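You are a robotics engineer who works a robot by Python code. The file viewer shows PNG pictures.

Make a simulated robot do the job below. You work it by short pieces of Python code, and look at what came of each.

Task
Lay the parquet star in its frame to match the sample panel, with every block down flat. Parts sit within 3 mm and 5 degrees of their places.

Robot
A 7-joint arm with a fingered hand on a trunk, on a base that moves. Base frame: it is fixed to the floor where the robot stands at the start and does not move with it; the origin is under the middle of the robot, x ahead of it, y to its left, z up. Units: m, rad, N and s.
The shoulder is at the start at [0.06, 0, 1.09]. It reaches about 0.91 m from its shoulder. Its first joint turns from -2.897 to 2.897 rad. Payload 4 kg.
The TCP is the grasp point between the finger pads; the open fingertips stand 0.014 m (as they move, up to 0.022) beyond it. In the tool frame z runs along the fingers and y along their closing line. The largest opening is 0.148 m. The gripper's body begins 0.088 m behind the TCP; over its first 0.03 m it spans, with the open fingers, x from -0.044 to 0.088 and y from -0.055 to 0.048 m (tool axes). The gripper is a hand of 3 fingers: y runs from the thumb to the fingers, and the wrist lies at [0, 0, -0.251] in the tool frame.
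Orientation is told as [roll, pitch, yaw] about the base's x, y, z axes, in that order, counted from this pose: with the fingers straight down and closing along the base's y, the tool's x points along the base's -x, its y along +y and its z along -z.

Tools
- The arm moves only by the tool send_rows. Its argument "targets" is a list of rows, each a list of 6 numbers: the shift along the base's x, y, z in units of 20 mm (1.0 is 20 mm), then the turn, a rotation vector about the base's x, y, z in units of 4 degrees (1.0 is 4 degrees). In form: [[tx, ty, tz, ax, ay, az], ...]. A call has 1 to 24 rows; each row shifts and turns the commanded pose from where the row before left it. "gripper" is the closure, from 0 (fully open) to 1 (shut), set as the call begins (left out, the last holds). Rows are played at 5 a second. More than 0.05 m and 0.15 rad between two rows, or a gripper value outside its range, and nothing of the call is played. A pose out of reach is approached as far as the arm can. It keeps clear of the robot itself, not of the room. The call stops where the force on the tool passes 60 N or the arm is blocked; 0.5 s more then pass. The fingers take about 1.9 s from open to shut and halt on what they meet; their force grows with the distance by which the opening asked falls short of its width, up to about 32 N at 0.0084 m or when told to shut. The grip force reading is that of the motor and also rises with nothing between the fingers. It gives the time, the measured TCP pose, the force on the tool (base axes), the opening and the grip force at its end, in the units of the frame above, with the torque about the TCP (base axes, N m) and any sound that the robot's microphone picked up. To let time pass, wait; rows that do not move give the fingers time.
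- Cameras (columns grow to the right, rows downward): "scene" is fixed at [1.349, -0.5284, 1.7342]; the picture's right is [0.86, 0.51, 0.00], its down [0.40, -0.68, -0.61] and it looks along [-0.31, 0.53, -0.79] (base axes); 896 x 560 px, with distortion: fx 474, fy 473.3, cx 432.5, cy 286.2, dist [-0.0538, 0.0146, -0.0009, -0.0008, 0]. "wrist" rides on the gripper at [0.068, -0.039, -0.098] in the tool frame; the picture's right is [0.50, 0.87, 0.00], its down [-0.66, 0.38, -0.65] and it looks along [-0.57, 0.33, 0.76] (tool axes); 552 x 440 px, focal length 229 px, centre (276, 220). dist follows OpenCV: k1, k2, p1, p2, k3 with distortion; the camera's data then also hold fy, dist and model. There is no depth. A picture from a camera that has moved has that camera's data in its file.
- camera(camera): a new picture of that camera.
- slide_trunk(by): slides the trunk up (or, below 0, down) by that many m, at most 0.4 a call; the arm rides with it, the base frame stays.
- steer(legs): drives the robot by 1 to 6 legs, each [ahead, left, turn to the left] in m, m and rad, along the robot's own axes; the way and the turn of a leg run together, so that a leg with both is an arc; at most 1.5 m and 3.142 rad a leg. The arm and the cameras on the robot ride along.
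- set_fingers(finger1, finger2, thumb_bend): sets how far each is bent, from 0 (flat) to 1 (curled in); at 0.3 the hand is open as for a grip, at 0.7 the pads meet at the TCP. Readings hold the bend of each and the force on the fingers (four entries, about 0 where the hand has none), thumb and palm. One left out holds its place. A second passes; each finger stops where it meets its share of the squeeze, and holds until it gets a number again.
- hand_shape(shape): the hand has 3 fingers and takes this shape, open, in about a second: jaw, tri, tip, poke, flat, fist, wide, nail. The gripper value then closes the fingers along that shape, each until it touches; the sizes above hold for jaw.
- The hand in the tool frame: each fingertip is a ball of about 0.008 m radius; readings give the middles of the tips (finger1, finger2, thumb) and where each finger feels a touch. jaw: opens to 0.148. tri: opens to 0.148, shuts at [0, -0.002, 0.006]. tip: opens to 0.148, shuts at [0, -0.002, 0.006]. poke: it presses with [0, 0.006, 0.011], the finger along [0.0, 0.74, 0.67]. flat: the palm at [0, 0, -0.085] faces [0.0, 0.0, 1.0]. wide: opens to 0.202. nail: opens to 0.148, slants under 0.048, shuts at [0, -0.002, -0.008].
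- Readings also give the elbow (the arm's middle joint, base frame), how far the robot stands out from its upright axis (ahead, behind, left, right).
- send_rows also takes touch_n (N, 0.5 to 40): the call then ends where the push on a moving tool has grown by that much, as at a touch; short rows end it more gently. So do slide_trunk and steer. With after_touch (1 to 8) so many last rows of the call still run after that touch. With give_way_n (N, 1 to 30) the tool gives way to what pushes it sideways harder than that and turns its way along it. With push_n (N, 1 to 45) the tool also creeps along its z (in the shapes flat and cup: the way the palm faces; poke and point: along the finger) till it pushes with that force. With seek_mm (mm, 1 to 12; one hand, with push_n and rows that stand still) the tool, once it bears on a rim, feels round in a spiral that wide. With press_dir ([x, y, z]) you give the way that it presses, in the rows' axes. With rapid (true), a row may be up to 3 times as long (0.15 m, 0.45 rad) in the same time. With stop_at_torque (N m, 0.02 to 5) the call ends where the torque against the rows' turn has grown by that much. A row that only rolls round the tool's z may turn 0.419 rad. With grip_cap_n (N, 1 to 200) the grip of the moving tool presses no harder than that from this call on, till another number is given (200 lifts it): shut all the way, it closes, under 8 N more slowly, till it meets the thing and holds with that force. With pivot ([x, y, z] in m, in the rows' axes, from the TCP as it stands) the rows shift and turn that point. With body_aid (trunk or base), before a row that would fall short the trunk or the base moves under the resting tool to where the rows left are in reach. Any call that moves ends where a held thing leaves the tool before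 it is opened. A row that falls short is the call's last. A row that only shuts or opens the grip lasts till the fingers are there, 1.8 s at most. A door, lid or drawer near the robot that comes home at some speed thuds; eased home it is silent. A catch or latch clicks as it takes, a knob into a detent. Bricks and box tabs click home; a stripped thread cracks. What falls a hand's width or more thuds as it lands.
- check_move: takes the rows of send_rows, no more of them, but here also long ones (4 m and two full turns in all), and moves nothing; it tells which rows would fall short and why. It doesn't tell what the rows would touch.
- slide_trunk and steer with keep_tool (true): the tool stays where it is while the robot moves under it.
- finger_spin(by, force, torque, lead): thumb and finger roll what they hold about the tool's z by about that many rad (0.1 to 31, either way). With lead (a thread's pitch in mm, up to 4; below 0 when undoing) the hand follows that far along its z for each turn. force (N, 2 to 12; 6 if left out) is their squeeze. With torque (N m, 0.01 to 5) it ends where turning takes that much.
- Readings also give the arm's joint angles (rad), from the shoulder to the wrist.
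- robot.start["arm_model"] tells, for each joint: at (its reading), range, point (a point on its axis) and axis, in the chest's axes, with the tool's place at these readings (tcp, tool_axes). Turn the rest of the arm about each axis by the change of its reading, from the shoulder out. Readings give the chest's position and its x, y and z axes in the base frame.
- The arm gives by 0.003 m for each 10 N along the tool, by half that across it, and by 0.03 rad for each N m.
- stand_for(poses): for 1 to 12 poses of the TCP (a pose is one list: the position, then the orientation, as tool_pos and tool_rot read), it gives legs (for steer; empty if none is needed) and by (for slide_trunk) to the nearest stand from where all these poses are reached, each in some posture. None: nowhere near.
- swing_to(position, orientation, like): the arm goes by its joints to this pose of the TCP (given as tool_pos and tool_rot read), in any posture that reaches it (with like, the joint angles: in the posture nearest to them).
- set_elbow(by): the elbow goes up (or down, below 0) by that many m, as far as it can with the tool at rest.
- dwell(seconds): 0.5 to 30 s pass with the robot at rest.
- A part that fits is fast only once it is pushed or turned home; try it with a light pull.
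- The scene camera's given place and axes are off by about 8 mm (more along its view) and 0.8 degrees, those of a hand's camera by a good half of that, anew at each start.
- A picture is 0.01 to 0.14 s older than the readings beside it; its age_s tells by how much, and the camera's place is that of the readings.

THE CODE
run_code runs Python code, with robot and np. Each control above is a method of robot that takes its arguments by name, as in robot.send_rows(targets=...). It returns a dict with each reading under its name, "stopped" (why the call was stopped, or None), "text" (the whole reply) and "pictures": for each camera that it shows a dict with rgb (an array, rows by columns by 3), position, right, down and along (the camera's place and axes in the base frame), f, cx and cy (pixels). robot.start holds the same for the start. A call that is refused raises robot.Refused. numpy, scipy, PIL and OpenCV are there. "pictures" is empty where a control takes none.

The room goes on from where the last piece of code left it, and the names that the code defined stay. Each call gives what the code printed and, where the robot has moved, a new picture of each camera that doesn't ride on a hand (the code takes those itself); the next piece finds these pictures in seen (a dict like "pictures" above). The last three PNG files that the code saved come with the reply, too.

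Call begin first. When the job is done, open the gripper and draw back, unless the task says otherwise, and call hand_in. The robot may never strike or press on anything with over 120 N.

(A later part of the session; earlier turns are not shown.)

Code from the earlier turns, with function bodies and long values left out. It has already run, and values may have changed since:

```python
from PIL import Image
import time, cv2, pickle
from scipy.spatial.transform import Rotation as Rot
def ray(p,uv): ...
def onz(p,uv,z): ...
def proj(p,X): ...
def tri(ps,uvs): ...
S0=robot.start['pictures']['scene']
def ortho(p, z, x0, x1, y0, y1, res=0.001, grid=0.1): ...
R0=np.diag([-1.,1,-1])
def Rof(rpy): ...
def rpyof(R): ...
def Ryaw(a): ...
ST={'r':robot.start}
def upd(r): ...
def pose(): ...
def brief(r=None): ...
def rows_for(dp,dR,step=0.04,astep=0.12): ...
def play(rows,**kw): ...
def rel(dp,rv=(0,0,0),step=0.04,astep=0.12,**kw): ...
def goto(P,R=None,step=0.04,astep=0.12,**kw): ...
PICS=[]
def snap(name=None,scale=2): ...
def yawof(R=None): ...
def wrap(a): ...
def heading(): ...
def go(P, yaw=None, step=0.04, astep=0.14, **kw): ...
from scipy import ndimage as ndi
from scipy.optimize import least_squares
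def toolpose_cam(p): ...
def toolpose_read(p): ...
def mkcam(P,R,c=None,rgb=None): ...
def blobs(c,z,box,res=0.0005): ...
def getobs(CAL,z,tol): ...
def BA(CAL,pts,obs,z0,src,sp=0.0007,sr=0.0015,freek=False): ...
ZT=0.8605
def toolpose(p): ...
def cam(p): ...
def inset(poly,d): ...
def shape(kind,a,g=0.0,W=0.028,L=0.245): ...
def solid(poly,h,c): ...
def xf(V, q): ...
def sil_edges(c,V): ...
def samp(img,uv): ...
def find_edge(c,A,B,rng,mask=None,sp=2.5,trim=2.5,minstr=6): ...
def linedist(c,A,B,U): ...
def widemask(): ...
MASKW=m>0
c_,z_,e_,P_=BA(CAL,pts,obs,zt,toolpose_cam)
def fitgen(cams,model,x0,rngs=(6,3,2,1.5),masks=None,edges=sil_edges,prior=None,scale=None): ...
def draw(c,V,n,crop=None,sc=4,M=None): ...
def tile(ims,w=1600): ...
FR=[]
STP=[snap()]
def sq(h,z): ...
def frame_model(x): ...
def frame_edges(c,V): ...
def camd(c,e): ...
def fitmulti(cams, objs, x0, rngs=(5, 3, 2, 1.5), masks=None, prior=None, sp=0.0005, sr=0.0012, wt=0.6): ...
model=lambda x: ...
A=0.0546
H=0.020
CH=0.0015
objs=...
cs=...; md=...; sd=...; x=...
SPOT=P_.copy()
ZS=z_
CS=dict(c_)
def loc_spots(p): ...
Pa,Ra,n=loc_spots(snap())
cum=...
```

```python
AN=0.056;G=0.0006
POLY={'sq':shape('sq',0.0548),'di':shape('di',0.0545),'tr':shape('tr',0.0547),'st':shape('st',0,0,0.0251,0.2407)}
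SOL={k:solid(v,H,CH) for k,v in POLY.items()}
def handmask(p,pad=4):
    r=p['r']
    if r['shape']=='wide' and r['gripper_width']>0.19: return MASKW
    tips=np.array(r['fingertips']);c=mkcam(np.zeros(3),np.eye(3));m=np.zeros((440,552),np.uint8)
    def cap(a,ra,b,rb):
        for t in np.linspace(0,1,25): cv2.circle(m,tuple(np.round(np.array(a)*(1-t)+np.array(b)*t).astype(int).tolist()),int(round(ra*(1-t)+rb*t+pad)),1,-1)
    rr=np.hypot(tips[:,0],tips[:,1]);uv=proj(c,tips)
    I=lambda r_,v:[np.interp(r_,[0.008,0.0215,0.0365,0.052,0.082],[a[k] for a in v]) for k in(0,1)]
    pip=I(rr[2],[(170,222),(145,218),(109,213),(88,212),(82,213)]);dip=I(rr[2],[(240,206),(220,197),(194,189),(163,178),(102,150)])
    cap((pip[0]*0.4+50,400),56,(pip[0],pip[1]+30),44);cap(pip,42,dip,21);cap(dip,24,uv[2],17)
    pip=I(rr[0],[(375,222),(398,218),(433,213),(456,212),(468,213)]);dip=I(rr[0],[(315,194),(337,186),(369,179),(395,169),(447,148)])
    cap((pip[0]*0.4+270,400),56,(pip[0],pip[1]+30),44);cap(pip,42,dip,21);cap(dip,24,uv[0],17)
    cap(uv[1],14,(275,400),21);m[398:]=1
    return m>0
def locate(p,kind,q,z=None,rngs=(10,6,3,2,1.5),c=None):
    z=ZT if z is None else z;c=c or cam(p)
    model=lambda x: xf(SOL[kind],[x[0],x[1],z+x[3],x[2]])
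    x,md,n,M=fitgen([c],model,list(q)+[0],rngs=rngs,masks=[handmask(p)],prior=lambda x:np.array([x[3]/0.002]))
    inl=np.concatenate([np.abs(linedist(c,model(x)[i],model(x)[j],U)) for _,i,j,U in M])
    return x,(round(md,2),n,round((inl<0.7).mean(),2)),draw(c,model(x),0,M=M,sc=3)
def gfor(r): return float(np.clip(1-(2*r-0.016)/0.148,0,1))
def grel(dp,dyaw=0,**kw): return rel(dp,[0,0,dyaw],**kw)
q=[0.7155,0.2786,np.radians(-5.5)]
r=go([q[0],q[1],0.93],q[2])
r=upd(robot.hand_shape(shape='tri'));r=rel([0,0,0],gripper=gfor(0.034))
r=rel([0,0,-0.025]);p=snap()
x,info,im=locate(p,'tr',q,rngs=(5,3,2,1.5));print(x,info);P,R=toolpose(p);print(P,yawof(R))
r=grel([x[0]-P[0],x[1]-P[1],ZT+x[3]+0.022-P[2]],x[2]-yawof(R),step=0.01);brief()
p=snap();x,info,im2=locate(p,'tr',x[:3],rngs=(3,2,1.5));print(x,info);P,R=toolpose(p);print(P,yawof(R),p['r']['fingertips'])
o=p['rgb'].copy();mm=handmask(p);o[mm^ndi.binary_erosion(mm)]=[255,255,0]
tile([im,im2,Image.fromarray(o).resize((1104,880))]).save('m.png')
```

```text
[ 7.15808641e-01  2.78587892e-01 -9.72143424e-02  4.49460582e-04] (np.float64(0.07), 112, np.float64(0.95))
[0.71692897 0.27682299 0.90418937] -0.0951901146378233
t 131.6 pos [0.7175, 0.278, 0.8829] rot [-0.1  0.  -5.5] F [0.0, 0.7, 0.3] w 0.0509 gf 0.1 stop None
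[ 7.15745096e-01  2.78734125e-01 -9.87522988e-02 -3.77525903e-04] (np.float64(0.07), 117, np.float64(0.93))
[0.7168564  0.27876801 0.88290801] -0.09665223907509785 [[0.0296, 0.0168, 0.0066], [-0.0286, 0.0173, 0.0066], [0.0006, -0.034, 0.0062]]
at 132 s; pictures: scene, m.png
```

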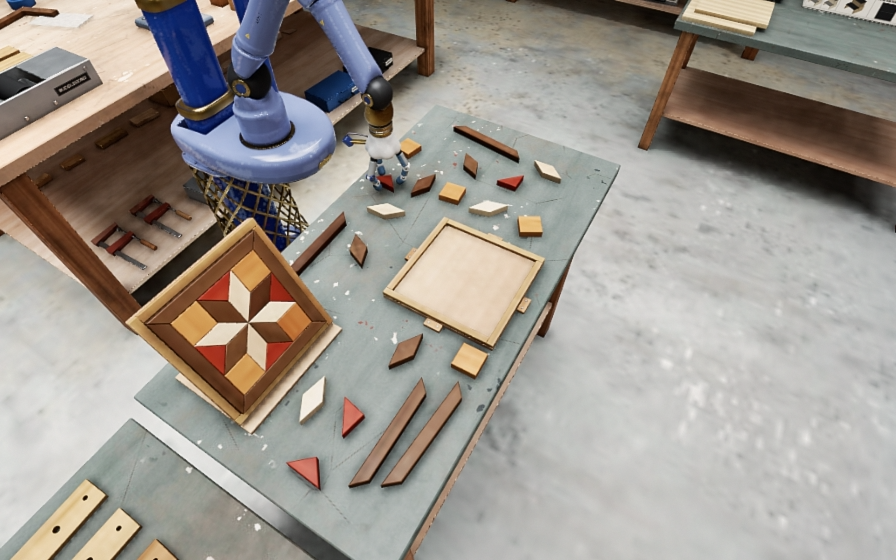

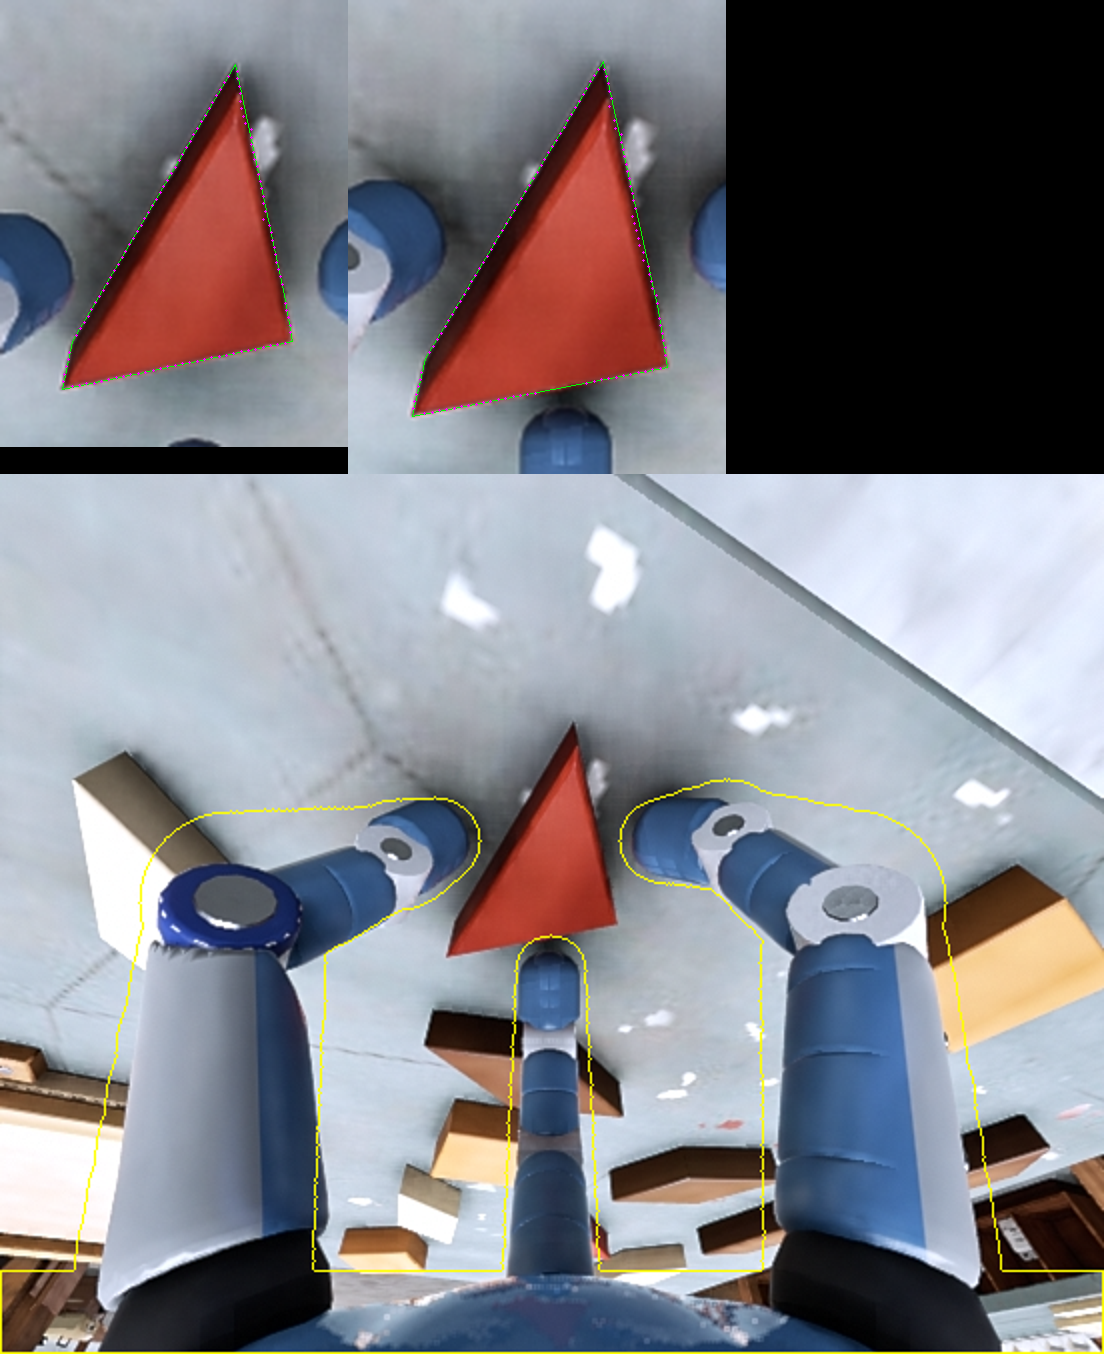

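```python
def handcam(p): return mkcam(np.zeros(3),R0,rgb=p['rgb'])
def top_edges(c,V):
    # silhouette plus the edges between visible sides and the chamfer
    E=sil_edges(c,V);n=len(V)//3;ctr=V[:n].mean(0)
    for i in range(n):
        j=(i+1)%n;nr=np.cross(V[j]-V[i],V[n+i]-V[i]);nr/=np.linalg.norm(nr);d=c['position']-V[i]
        if nr@d/np.linalg.norm(d)>0.15: E.append((n+i,n+j))
    return E
def inhand(p,kind,q,rngs=(5,3,2,1.5),sz=0.002,st=0.05,edges=top_edges):
    c=handcam(p);q=np.r_[q,np.zeros(6-len(q))];model=lambda x: xf(SOL[kind],x)
    x,md,n,M=fitgen([c],model,q,rngs=rngs,masks=[handmask(p,2)],edges=edges,prior=lambda x:np.r_[(x[2]-q[2])/sz,(x[4:]-q[4:])/st]*0.3)
    inl=np.concatenate([np.abs(linedist(c,model(x)[i],model(x)[j],U)) for _,i,j,U in M])
    return x,(round(float(md),2),n,round(float((inl<0.7).mean()),2)),draw(c,model(x),0,M=M,sc=4)
def fq(x): return 'xyz '+str(np.round(np.array(x[:3])*1e3,2))+' yaw,rx,ry '+str(np.round(np.degrees(x[3:]),2))
def fing(r=None):
    r=r or ST['r'];print('  w',r['gripper_width'],'gf',r['grip_force'],'ff',r['finger forces'],'tips',r['fingertips'],'touch',r.get('touch'))
h0,info,i0=inhand(p,'tr',[0.0,0,-0.022,0]);print(fq(h0),info)
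r=rel([0,0,0],gripper=1.0,grip_cap_n=7);brief();fing()
r=upd(robot.dwell(seconds=1));fing()
p=snap();h1,info,i1=inhand(p,'tr',h0);print(fq(h1),info)
r=rel([0,0,0.025],step=0.008);brief();fing()
p=snap();h2,info,i2=inhand(p,'tr',h1);print(fq(h2),info)
tile([i0,i1,i2]).save('m.png')
```

```text
xyz [ -1.02  -0.07 -22.86] yaw,rx,ry [-0.14  0.37 -0.62] (0.1, 172, 0.95)
t 133.2 pos [0.7175, 0.2779, 0.8829] rot [-0.1  0.  -5.5] F [0.9, 0.1, -0.1] w 0.0304 gf 6.9 stop None
  w 0.0304 gf 6.9 ff [5.8, 5.9, 0.0, 0.0, 6.2, 0.1] tips [[0.0207, 0.0113, 0.0064], [-0.0191, 0.011, 0.0049], [0.0005, -0.0233, 0.0047]] touch [[0.0156, 0.0073, 0.0059], [-0.0147, 0.0068, 0.0059], [-0.0007, -0.0158, 0.0055]]
  w 0.0304 gf 7.2 ff [5.8, 5.9, 0.1, 0.0, 6.4, 0.0] tips [[0.0207, 0.0113, 0.0064], [-0.0191, 0.011, 0.0049], [0.0005, -0.0233, 0.0047]] touch [[0.0162, 0.007, 0.006], [-0.0145, 0.0077, 0.0061], [-0.0002, -0.017, 0.0046]]
xyz [ -0.73  -0.62 -22.25] yaw,rx,ry [-0.02  0.51 -0.51] (0.1, 119, 0.9)
t 135.5 pos [0.7151, 0.2786, 0.9074] rot [-0.1 -0.1 -5.5] F [1.3, -0.2, 0.8] w 0.0304 gf 6.7 stop None
  w 0.0304 gf 6.7 ff [5.8, 5.9, 0.0, 0.0, 6.4, 0.0] tips [[0.0207, 0.0113, 0.0064], [-0.0191, 0.011, 0.0049], [0.0005, -0.0233, 0.0047]] touch [[0.0159, 0.0065, 0.0051], [-0.015, 0.0069, 0.006], [-0.0007, -0.0172, 0.0049]]
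xyz [ -0.68  -0.62 -22.36] yaw,rx,ry [ 0.01  0.24 -0.18] (0.07, 120, 0.94)
at 135 s; pictures: scene, m.png
```

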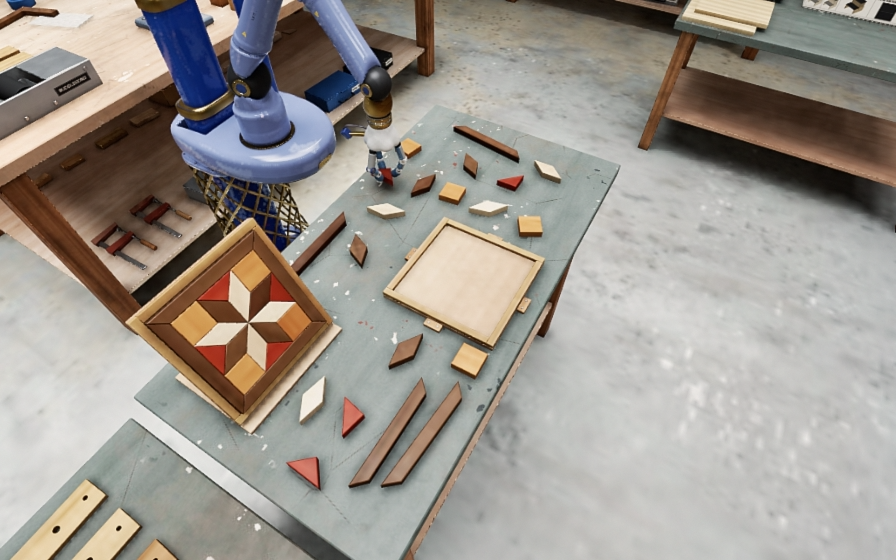

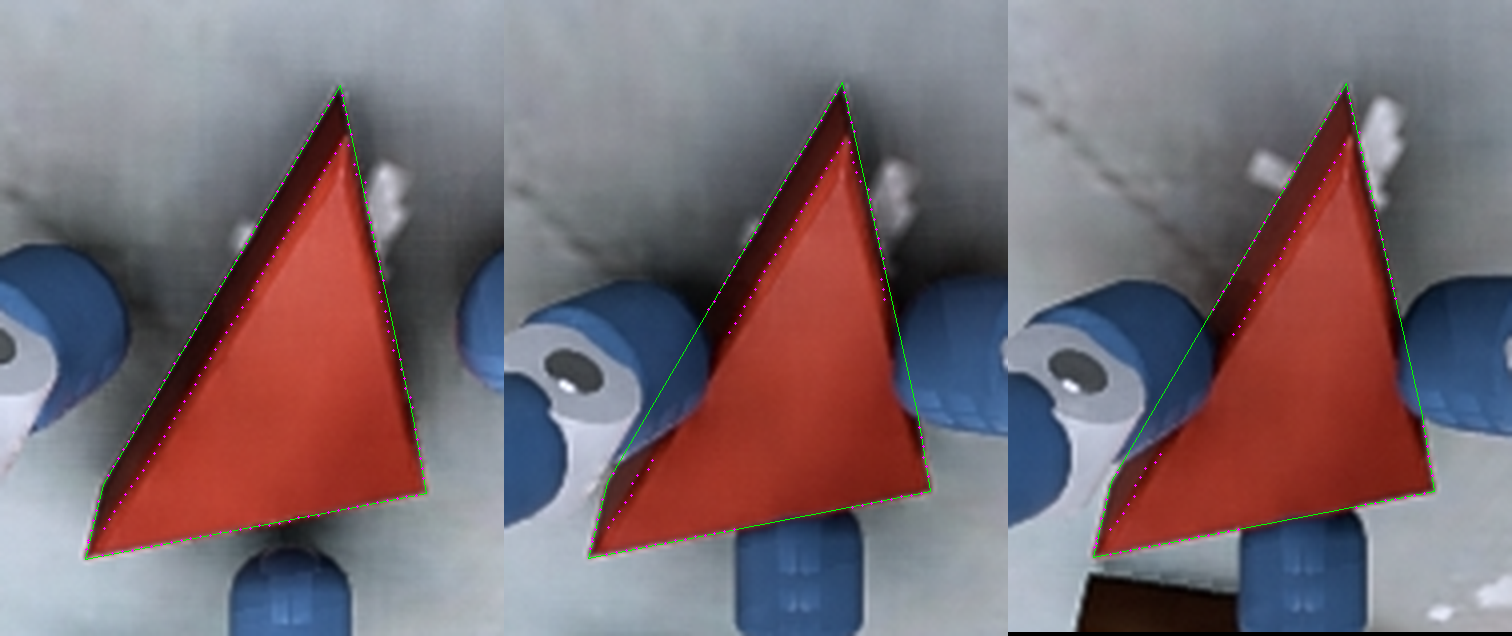

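```python
r=rel([0,0,0.03])
r=upd(robot.steer(legs=[[0.08,-0.09,0.0]]));print(r['stopped'],r['robot x, y, heading'],r['stands out'])
ZF=0.8725
r=go([1.02,0.05,0.93],np.radians(-90));brief()
r=rel([0,0,ZF+0.0224+0.005-pose()[0][2]],step=0.01);brief()
r=rel([0,0,-0.010],step=0.001,touch_n=2.0);brief();fing()
p=snap();h3,info,i1=inhand(p,'tr',h2);print(fq(h3),info);print(toolpose(p)[0])
r=rel([0,0,0],gripper=gfor(0.031));fing()
p=snap();h4,info,i2=inhand(p,'tr',h3);print(fq(h4),info)
r=rel([0,0,0.04],step=0.01)
snap('w.png')
```

```text
None [0.3511, 0.152, 0.005] [0.509, 0.325, 0.327, 0.297]
t 140.2 pos [1.0196, 0.0482, 0.9311] rot [ -0.4   0.  -90.2] F [0.3, -0.8, -0.5] w 0.0312 gf 6.8 stop None
t 141.5 pos [1.0196, 0.0504, 0.9] rot [ -0.2   0.  -90. ] F [-0.6, 0.0, -0.6] w 0.0302 gf 6.6 stop None
STOP: stopped in row 7: the force on the tool changed by as much as was asked; the commanded pose now lies on the row's line, as far along as the tool got
t 143.5 pos [1.0204, 0.0515, 0.8952] rot [ -0.2   0.  -90. ] F [1.1, -0.4, 1.5] w 0.0298 gf 7.0 stop stopped in row 7: the force on the tool changed by as much as was asked; the commanded pose now lies on the row's line, as far along as the tool got
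  w 0.0298 gf 7.0 ff [5.5, 5.8, 0.0, 0.1, 8.1, 0.0] tips [[0.0203, 0.0104, 0.006], [-0.0189, 0.0092, 0.0057], [0.0, -0.023, 0.0059]] touch [[0.0166, 0.0058, 0.0056], [-0.0155, 0.0064, 0.0056], [0.0003, -0.0182, 0.0054]]
xyz [ -0.62  -1.52 -22.22] yaw,rx,ry [-0.56  0.46 -0.43] (0.09, 114, 0.95)
[1.02014165 0.05126265 0.89549695]
  w 0.0446 gf 0.1 ff [0.0, 0.0, 0.1, 0.0, 0.0, 0.0] tips [[0.0263, 0.0154, 0.0063], [-0.0268, 0.0146, 0.0065], [-0.0002, -0.0315, 0.0056]] touch None
xyz [ -0.64  -1.56 -21.73] yaw,rx,ry [-0.53  0.01 -0.12] (0.09, 163, 0.88)
at 146 s; pictures: scene, w.png
```

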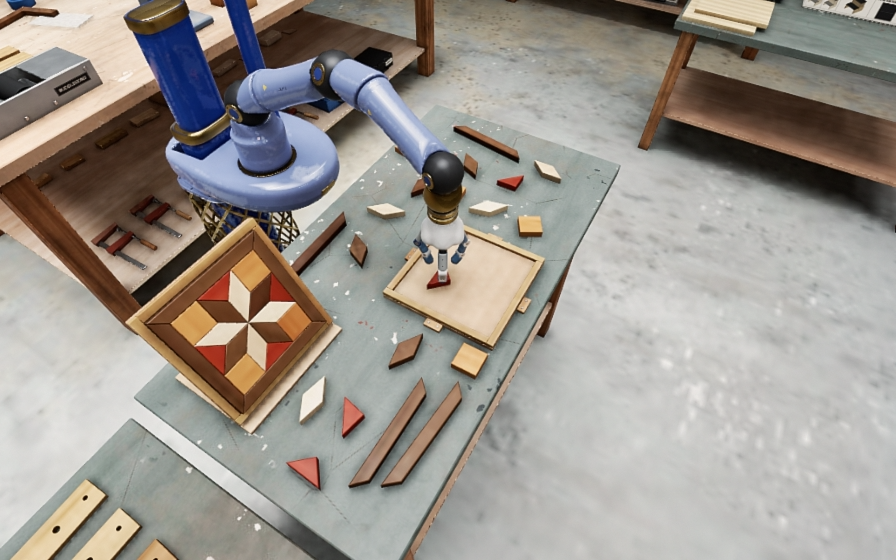

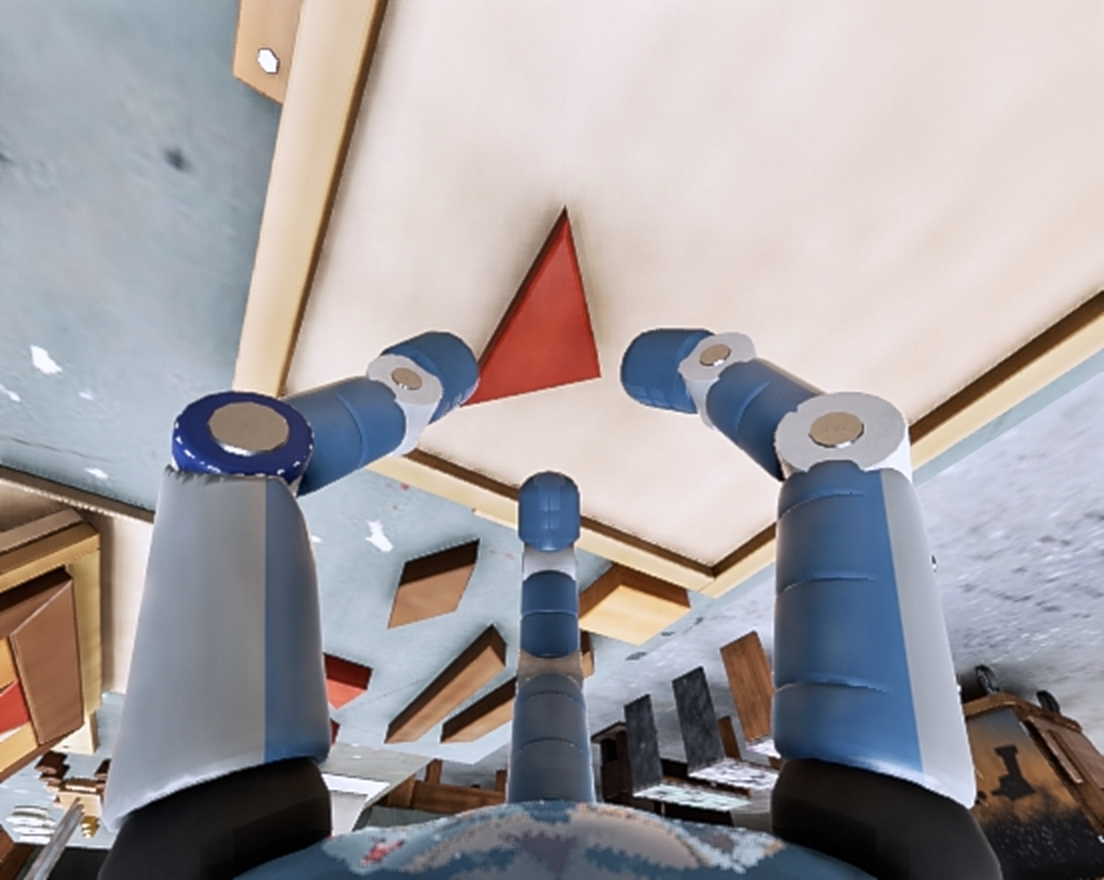

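```python
def R2(a): return np.array([[np.cos(a),-np.sin(a)],[np.sin(a),np.cos(a)]])
GRIP={'tr':((0,-0.0005),0.0,0.033),'sq':((0,0.003),0.0,0.048),'di':((0,-0.0025),0.0,0.039),'st':((0,-0.0068),0.0,0.037)}
GZ=0.0225
def tool_for(q,off,hy):
    yaw=q[2]-hy; return np.array(q[:2])-R2(yaw)@np.array(off),yaw
def approach(kind,q,zs=None,grip=None,gz=None,hover=0.045,rngs=(12,8,5,3,2,1.5)):
    zs=ZT if zs is None else zs;off,hy,ro=grip or GRIP[kind];gz=gz or GZ
    xy,yaw=tool_for(q,off,hy)
    if pose()[0][2]<zs+0.06: rel([0,0,zs+0.065-pose()[0][2]])
    if ST['r']['shape']!='tri': upd(robot.hand_shape(shape='tri'))
    go([*xy,max(zs+0.065,ZF+0.06)],yaw,gripper=gfor(ro))
    go([*xy,zs+hover],yaw)
    p=snap();x,info,im=locate(p,kind,q,zs,rngs);print('found',fq([x[0],x[1],x[3],x[2]]),info)
    if info[2]<0.7 or info[1]<40: print('POOR FIT');return None,[im]
    P,R=toolpose(p);xy,yaw=tool_for(x,off,hy)
    grel([*(xy-P[:2]),0],wrap(yaw-yawof(R)))
    r=rel([0,0,zs+x[3]*0.5+gz-P[2]],step=0.005,touch_n=3)
    if r['stopped']: return None,[im]
    tgt=np.array([off[0],off[1],-gz,hy]);h=np.r_[tgt,0,0]
    for it in range(4):
        p=snap();h,info,im2=inhand(p,kind,h,st=0.004,sz=0.001);print('  pre',fq(h),info)
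        d=h[:3]-tgt[:3];dy=h[3]-hy
        if np.abs(d[:2]).max()<0.0009 and abs(d[2])<0.0006 and abs(dy)<0.015: break
        if it<3: grel([*(R2(yawof())@d[:2]),d[2]],dy if abs(dy)>0.008 else 0);h=np.r_[tgt,0,0]
    return h,[im,im2]
def grab(kind,h,F=7,lift=0.025):
    r=rel([0,0,0],gripper=1.0,grip_cap_n=F);fing()
    p=snap();h1,info,i1=inhand(p,kind,h,rngs=(6,4,2,1.5));print('  shut',fq(h1),info)
    if not lift: return h1,[i1]
    r=rel([0,0,lift],step=0.008);fing()
    p=snap();h2,info,i2=inhand(p,kind,h1);print('  lifted',fq(h2),info)
    return h2,[i1,i2]
h,ims=approach('sq',[0.6886,0.4342,np.radians(-12.1)])
if h is not None:
    h,i2=grab('sq',h);ims+=i2
tile(ims).save('m.png')
```

```text
found xyz [695.48 435.06  -3.19] yaw,rx,ry [-12.28] (np.float64(0.11), 109, np.float64(0.81))
  pre xyz [  1.58   2.95 -26.08] yaw,rx,ry [0.52 2.71 1.53] (0.12, 112, 0.89)
  pre xyz [  0.1    3.1  -23.43] yaw,rx,ry [-0.35  3.69  6.68] (0.2, 130, 0.83)
  pre xyz [  0.23   3.03 -23.46] yaw,rx,ry [-0.35  3.83  6.64] (0.16, 129, 0.86)
  pre xyz [ -2.56   2.32 -20.57] yaw,rx,ry [-1.79  0.06 -2.22] (0.2, 145, 0.79)
  w 0.0583 gf 6.9 ff [5.2, 4.5, 0.2, 0.1, 3.3, 0.1] tips [[0.0342, 0.0185, 0.0062], [-0.0334, 0.0177, 0.0056], [0.0004, -0.0358, 0.0065]] touch [[0.0282, 0.0188, 0.0066], [-0.0272, 0.0193, 0.0069], [-0.0006, -0.03, 0.006]]
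  shut xyz [ -0.76   0.45 -18.22] yaw,rx,ry [-5.79 -5.34 -1.2 ] (0.21, 136, 0.83)
  w 0.0583 gf 7.6 ff [6.7, 6.1, 0.1, 0.0, 4.5, 0.0] tips [[0.0342, 0.0185, 0.0062], [-0.0334, 0.0177, 0.0056], [0.0005, -0.0352, 0.0054]] touch [[0.0278, 0.0185, 0.0063], [-0.0263, 0.0188, 0.0058], [0.0006, -0.0295, 0.0057]]
  lifted xyz [ -1.51  -1.14 -16.31] yaw,rx,ry [-4.7  -2.1  -1.65] (0.16, 169, 0.82)
at 156 s; pictures: scene, m.png
```

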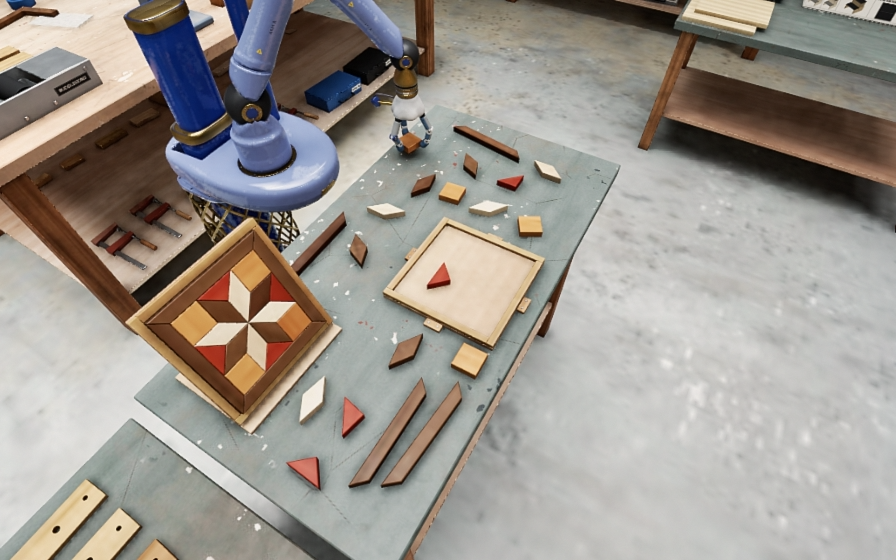

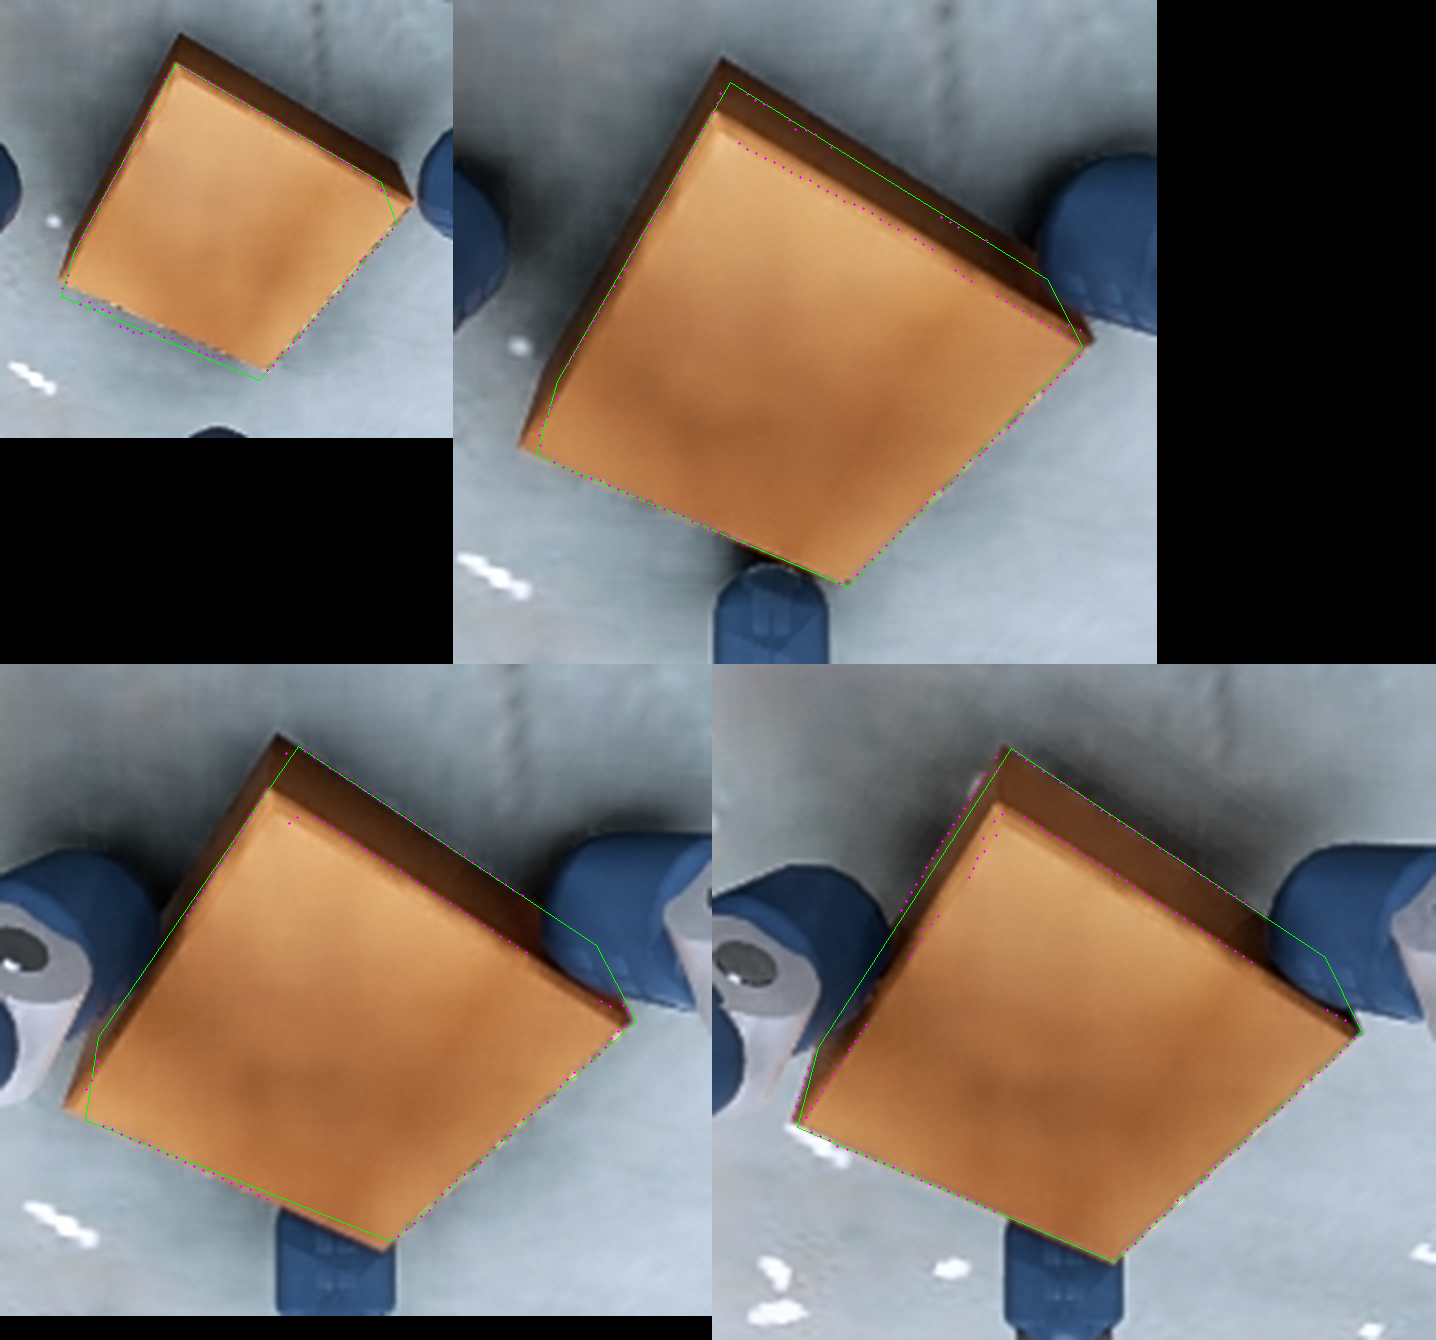

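```python
def grads(c,sig=1.0):
    k='g%.1f'%sig
    if k not in c:
        L=np.log(c['rgb'].astype(np.float32)+25);L=cv2.GaussianBlur(L,(0,0),sig)
        c[k]=np.concatenate([cv2.Sobel(L,cv2.CV_32F,1,0)/8,cv2.Sobel(L,cv2.CV_32F,0,1)/8],2)
    return c[k]
def edge_pts(c,V,E,sp=4):
    uv=proj(c,V);out=[]
    for i,j in E:
        L=np.linalg.norm(uv[j]-uv[i]);n=int(L/sp)
        if n<1 or n>400: continue
        t=(uv[j]-uv[i])/L
        for s in (np.arange(n)+.5)/n: out.append([*(V[i]*(1-s)+V[j]*s),t[1],-t[0]])
    return np.array(out)
def score_pts(c,Xs,N,mask,sig=1.0,sat=0.05):
    K,n=Xs.shape[:2];uv=proj(c,Xs.reshape(-1,3)).reshape(K,n,2)
    Hh,Ww=c['rgb'].shape[:2]
    u=np.clip(np.round(uv[...,0]).astype(int),0,Ww-1);v=np.clip(np.round(uv[...,1]).astype(int),0,Hh-1)
    G=grads(c,sig);mu=uv[...,0].astype(np.float32);mv=uv[...,1].astype(np.float32)
    gx=cv2.remap(np.ascontiguousarray(G[...,:3]),mu,mv,cv2.INTER_LINEAR);gy=cv2.remap(np.ascontiguousarray(G[...,3:]),mu,mv,cv2.INTER_LINEAR)
    gn=np.linalg.norm(gx*N[None,:,0,None]+gy*N[None,:,1,None],axis=2);gt=np.linalg.norm(gx*N[None,:,1,None]-gy*N[None,:,0,None],axis=2)
    g=np.clip(gn-gt,0,None);s=g/(g+sat)
    bad=mask[v,u]|(uv[...,0]<1)|(uv[...,0]>Ww-2)|(uv[...,1]<1)|(uv[...,1]>Hh-2)
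    s[bad]=0.4
    return s.mean(1)
def coarse(c,kind,q,mask,dxy=0.005,dyaw=4,dz=0.0,edges=None,step=0.0006):
    q=np.array(q,float);V=xf(SOL[kind],q);E=(edges or top_edges)(c,V);S=edge_pts(c,V,E);X=S[:,:3]-q[:3]
    g=np.arange(-dxy,dxy+1e-9,step);D=np.stack(np.meshgrid(g,g,[0.],indexing='ij'),-1).reshape(-1,3)
    ys=1.2 if kind!='st' else 0.4;best=(-1,)
    for z in (np.arange(-dz,dz+1e-9,0.001) if dz else [0]):
      for a in np.radians(np.arange(-np.ceil(dyaw/ys),np.ceil(dyaw/ys)+.1)*ys):
        Xr=X@Rot.from_rotvec([0,0,a]).as_matrix().T+q[:3]+[0,0,z]
        s=score_pts(c,Xr[None]+D[:,None],S[:,3:],mask);k=s.argmax()
        if s[k]>best[0]: best=(s[k],D[k]+[0,0,z],a)
    q[:3]+=best[1];q[3]+=best[2];return q,best[0]
def fit6(c,kind,q,mask,q0=None,sz=0.002,st=0.05,rngs=(2,1.5,1.5),edges=None):
    q=np.r_[q,np.zeros(6-len(q))];q0=q if q0 is None else np.r_[q0,np.zeros(6-len(q0))];model=lambda x: xf(SOL[kind],x);x=q.copy()
    for rng in rngs:
        V=model(x);M=[]
        for i,j in (edges or top_edges)(c,V):
            U=find_edge(c,V[i],V[j],rng,mask)
            if len(U): M.append((c,i,j,np.array(U)))
        if not M: return x,(9,0,0),draw(c,V,0,sc=3)
        def f(x):
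            V=model(x);r=np.concatenate([linedist(c,V[i],V[j],U) for _,i,j,U in M]);r=np.sign(r)*0.3*np.sqrt(np.log1p((r/0.3)**2))/0.6
            return np.r_[r,(x[2]-q0[2])/sz,(x[4:]-q0[4:])/st]
        x=least_squares(f,x,x_scale='jac',max_nfev=30).x
    V=model(x);inl=np.concatenate([np.abs(linedist(c,V[i],V[j],U)) for _,i,j,U in M])
    return x,(round(float(np.median(inl)),2),len(inl),round(float((inl<0.5).mean()),2)),draw(c,V,0,M=M,sc=3)
def locate(p,kind,q,z=None,dxy=0.008,dyaw=6,c=None):
    z=ZT if z is None else z;c=c or cam(p);m=handmask(p,2)
    q1,s=coarse(c,kind,[q[0],q[1],z,q[2]],m,dxy,dyaw)
    x,info,im=fit6(c,kind,q1,m,sz=0.001,st=0.002)
    return np.array([x[0],x[1],x[3],x[2]-z]),info+(round(float(s),2),),im
def inhand(p,kind,q,dxy=0.003,dyaw=3,dz=0.0,sz=0.002,st=0.03,edges=None):
    c=handcam(p);m=handmask(p,2);q=np.r_[q,np.zeros(6-len(q))]
    q1,s=coarse(c,kind,q,m,dxy,dyaw,dz,edges) if dxy else (q,0)
    x,info,im=fit6(c,kind,q1,m,sz=sz,st=st,edges=edges)
    return x,info+(round(float(s),2),),im
t0=time.time();ims=[]
for p in PICS[-7:-2]:
    x,info,im=locate(p,'sq',[0.6886,0.4342,np.radians(-12.1)]);print(fq([x[0],x[1],x[3],x[2]]),info,toolpose(p)[0]);ims.append(im)
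for p in PICS[-2:]:
    h,info,im=inhand(p,'sq',[0,0,-0.016,np.radians(-4)],dxy=0.005,dyaw=4,dz=0.004);print(fq(h),info);ims.append(im)
print(time.time()-t0);tile(ims).save('m.png')
```

```text
xyz [687.52 433.81   1.79] yaw,rx,ry [-12.26] (0.22, 159, 0.97, 0.78) [0.68860194 0.4319025  0.90540338]
xyz [689.13 433.94   0.9 ] yaw,rx,ry [-12.98] (0.21, 175, 0.92, 0.76) [0.69518275 0.43292243 0.88257637]
xyz [689.11 433.81   1.3 ] yaw,rx,ry [-13.93] (0.18, 176, 0.82, 0.75) [0.6961535  0.4329145  0.87909395]
xyz [689.07 433.8    1.19] yaw,rx,ry [-14.01] (0.18, 176, 0.88, 0.75) [0.69604243 0.43302551 0.87897377]
xyz [6.889e+02 4.337e+02 5.600e-01] yaw,rx,ry [-13.9] (0.14, 179, 0.82, 0.74) [0.69593507 0.43323396 0.87686505]
xyz [ -1.78  -1.72 -15.96] yaw,rx,ry [-4.06  0.62 -1.42] (0.1, 143, 0.92, 0.67)
xyz [ -1.89  -1.73 -15.67] yaw,rx,ry [-4.08 -0.18 -1.57] (0.18, 144, 0.95, 0.67)
5.420139312744141
at 156 s; pictures: m.png
```

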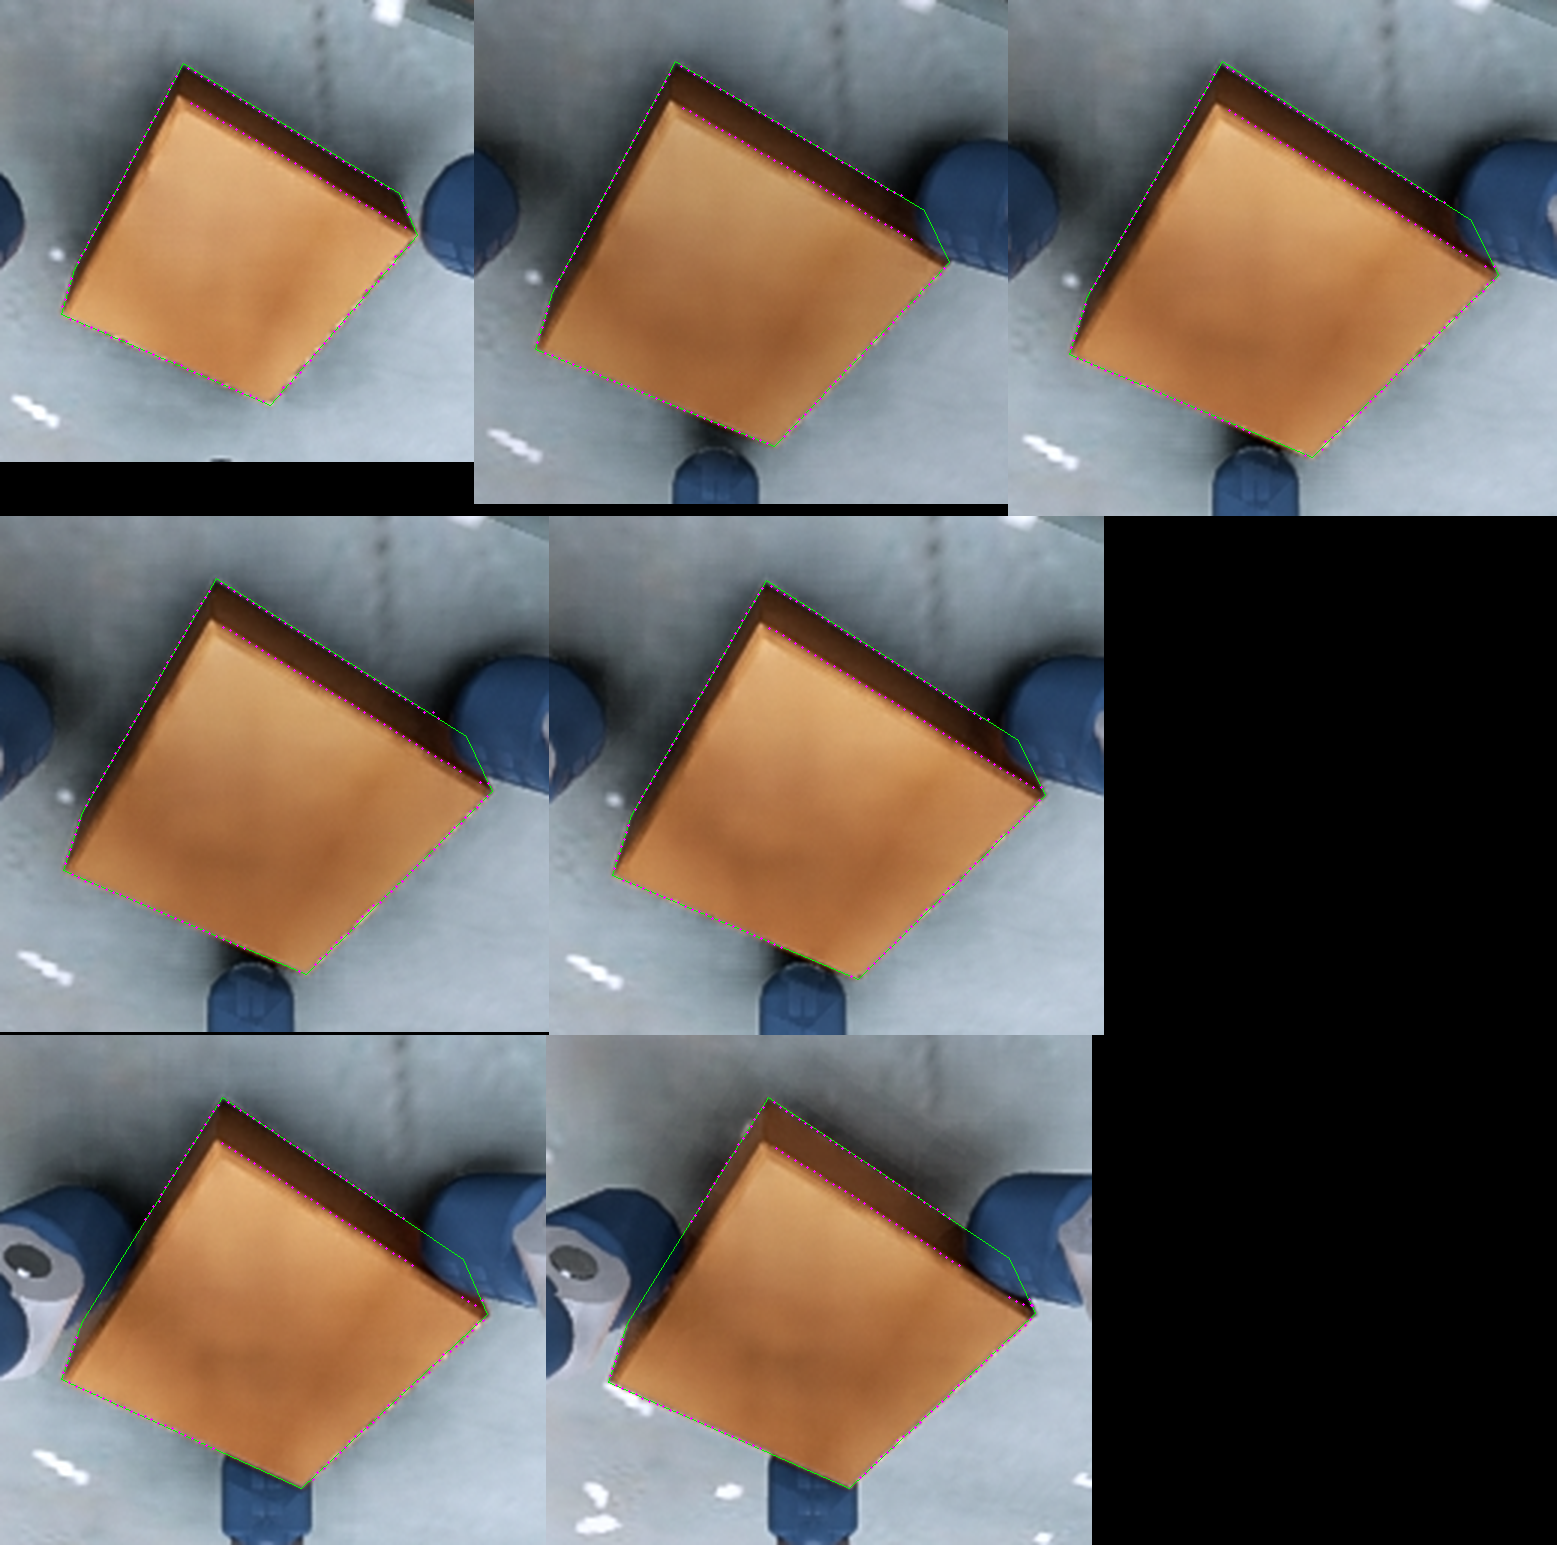

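```python
def approach(kind,q,zs=None,grip=None,gz=None,hover=0.045,dxy=0.008,dyaw=6):
    zs=ZT if zs is None else zs;off,hy,ro=grip or GRIP[kind];gz=gz or GZ
    xy,yaw=tool_for(q,off,hy)
    far=np.linalg.norm(pose()[0][:2]-xy)>0.02 or abs(wrap(yaw-yawof()))>0.2
    if far and pose()[0][2]<ZF+0.055: rel([0,0,ZF+0.06-pose()[0][2]])
    if ST['r']['shape']!='tri': upd(robot.hand_shape(shape='tri'))
    if far: go([*xy,ZF+0.06],yaw,gripper=gfor(ro))
    go([*xy,zs+hover],yaw,gripper=gfor(ro))
    p=snap();x,info,im=locate(p,kind,q,zs,dxy,dyaw);print('found',fq([x[0],x[1],x[3],x[2]]),info)
    if info[2]<0.7 or info[1]<50 or info[3]<0.55: print('POOR FIT');return None,[im]
    P,R=toolpose(p);xy,yaw=tool_for(x,off,hy)
    grel([*(xy-P[:2]),0],wrap(yaw-yawof(R)))
    r=rel([0,0,zs+x[3]*0.5+gz-P[2]],step=0.005,touch_n=3)
    if r['stopped']: return None,[im]
    tgt=np.array([off[0],off[1],-gz,hy]);h=np.r_[tgt,0,0]
    for it in range(4):
        p=snap();h,info,im2=inhand(p,kind,h,st=0.003,sz=0.0007);print('  pre',fq(h),info)
        d=h[:3]-tgt[:3];dy=h[3]-hy
        if np.abs(d[:2]).max()<0.001 and abs(d[2])<0.0007 and abs(dy)<0.015: break
        if it<3: grel([*(R2(yawof())@d[:2]),d[2]],dy if abs(dy)>0.008 else 0);h=np.r_[tgt,0,0]
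    return h,[im,im2]
def grab(kind,h,F=7,lift=0.025):
    r=rel([0,0,0],gripper=1.0,grip_cap_n=F);fing()
    p=snap();h1,info,i1=inhand(p,kind,h,dxy=0.005,dyaw=5);print('  shut',fq(h1),info)
    if not lift: return h1,[i1]
    r=rel([0,0,lift],step=0.008);fing()
    p=snap();h2,info,i2=inhand(p,kind,h1);print('  lifted',fq(h2),info)
    return h2,[i1,i2]
def setdown(kind,h,zs,ro=None,lift=0.03):
    z=zs-h[2]
    rel([0,0,z+0.004-pose()[0][2]],step=0.008)
    r=upd(robot.send_rows(targets=[[0,0,-0.05,0,0,0]]*9,touch_n=2.0));print('  down',r['tool_pos'],r['force'],bool(r['stopped']))
    p=snap();h1,info,im=inhand(p,kind,h);P,R=toolpose(p);yw=yawof(R)
    q=[*(P[:2]+R2(yw)@h1[:2]),wrap(yw+h1[3])];print('  at',fq(h1),info,'world',np.round(q,4))
    rel([0,0,0],gripper=gfor(ro or GRIP[kind][2]));rel([0,0,lift],step=0.01)
    return q
q=setdown('sq',h,ZT)
h,ims=approach('sq',q)
if h is not None:
    h,i2=grab('sq',h);ims+=i2
    for k in range(2):
        upd(robot.dwell(seconds=4));h,info,im=inhand(snap(),'sq',h);print(fq(h),info)
tile(ims).save('m.png')
```

```text
down [0.6958, 0.4323, 0.8771] [-0.2, 0.0, 1.0] True
  at xyz [ -1.85  -0.57 -15.22] yaw,rx,ry [-4.21  0.35 -1.14] (0.11, 142, 0.97, 0.67) world [ 0.6939  0.4331 -0.2835]
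found xyz [692.9  432.72   1.08] yaw,rx,ry [-16.05] (0.18, 163, 0.97, 0.78)
  pre xyz [ -0.25   3.93 -22.32] yaw,rx,ry [-0.26  0.03 -0.24] (0.14, 169, 0.95, 0.77)
  w 0.052 gf 7.1 ff [4.7, 4.7, 0.0, 0.0, 4.2, 0.1] tips [[0.0344, 0.0187, 0.0054], [-0.0339, 0.0185, 0.005], [-0.0004, -0.0273, 0.0052]] touch [[0.028, 0.0189, 0.0063], [-0.0267, 0.0183, 0.0058], [-0.0003, -0.0219, 0.0047]]
  shut xyz [ -0.63   5.25 -22.34] yaw,rx,ry [-0.27  0.47 -0.71] (0.13, 121, 0.94, 0.64)
  w 0.0523 gf 6.7 ff [5.6, 5.7, 0.0, 0.0, 5.0, 0.0] tips [[0.0344, 0.0187, 0.0054], [-0.0339, 0.0185, 0.005], [-0.0004, -0.0273, 0.0052]] touch [[0.0286, 0.0195, 0.0063], [-0.0269, 0.0183, 0.0059], [-0.0002, -0.0225, 0.0048]]
  lifted xyz [ -0.5    5.34 -22.16] yaw,rx,ry [-0.4   0.14 -0.84] (0.16, 122, 0.93, 0.64)
xyz [ -0.56   5.53 -22.34] yaw,rx,ry [-0.29  0.61 -1.08] (0.16, 122, 0.94, 0.64)
xyz [ -0.57   5.54 -22.32] yaw,rx,ry [-0.25  0.71 -1.11] (0.16, 122, 0.92, 0.64)
at 175 s; pictures: scene, m.png
```

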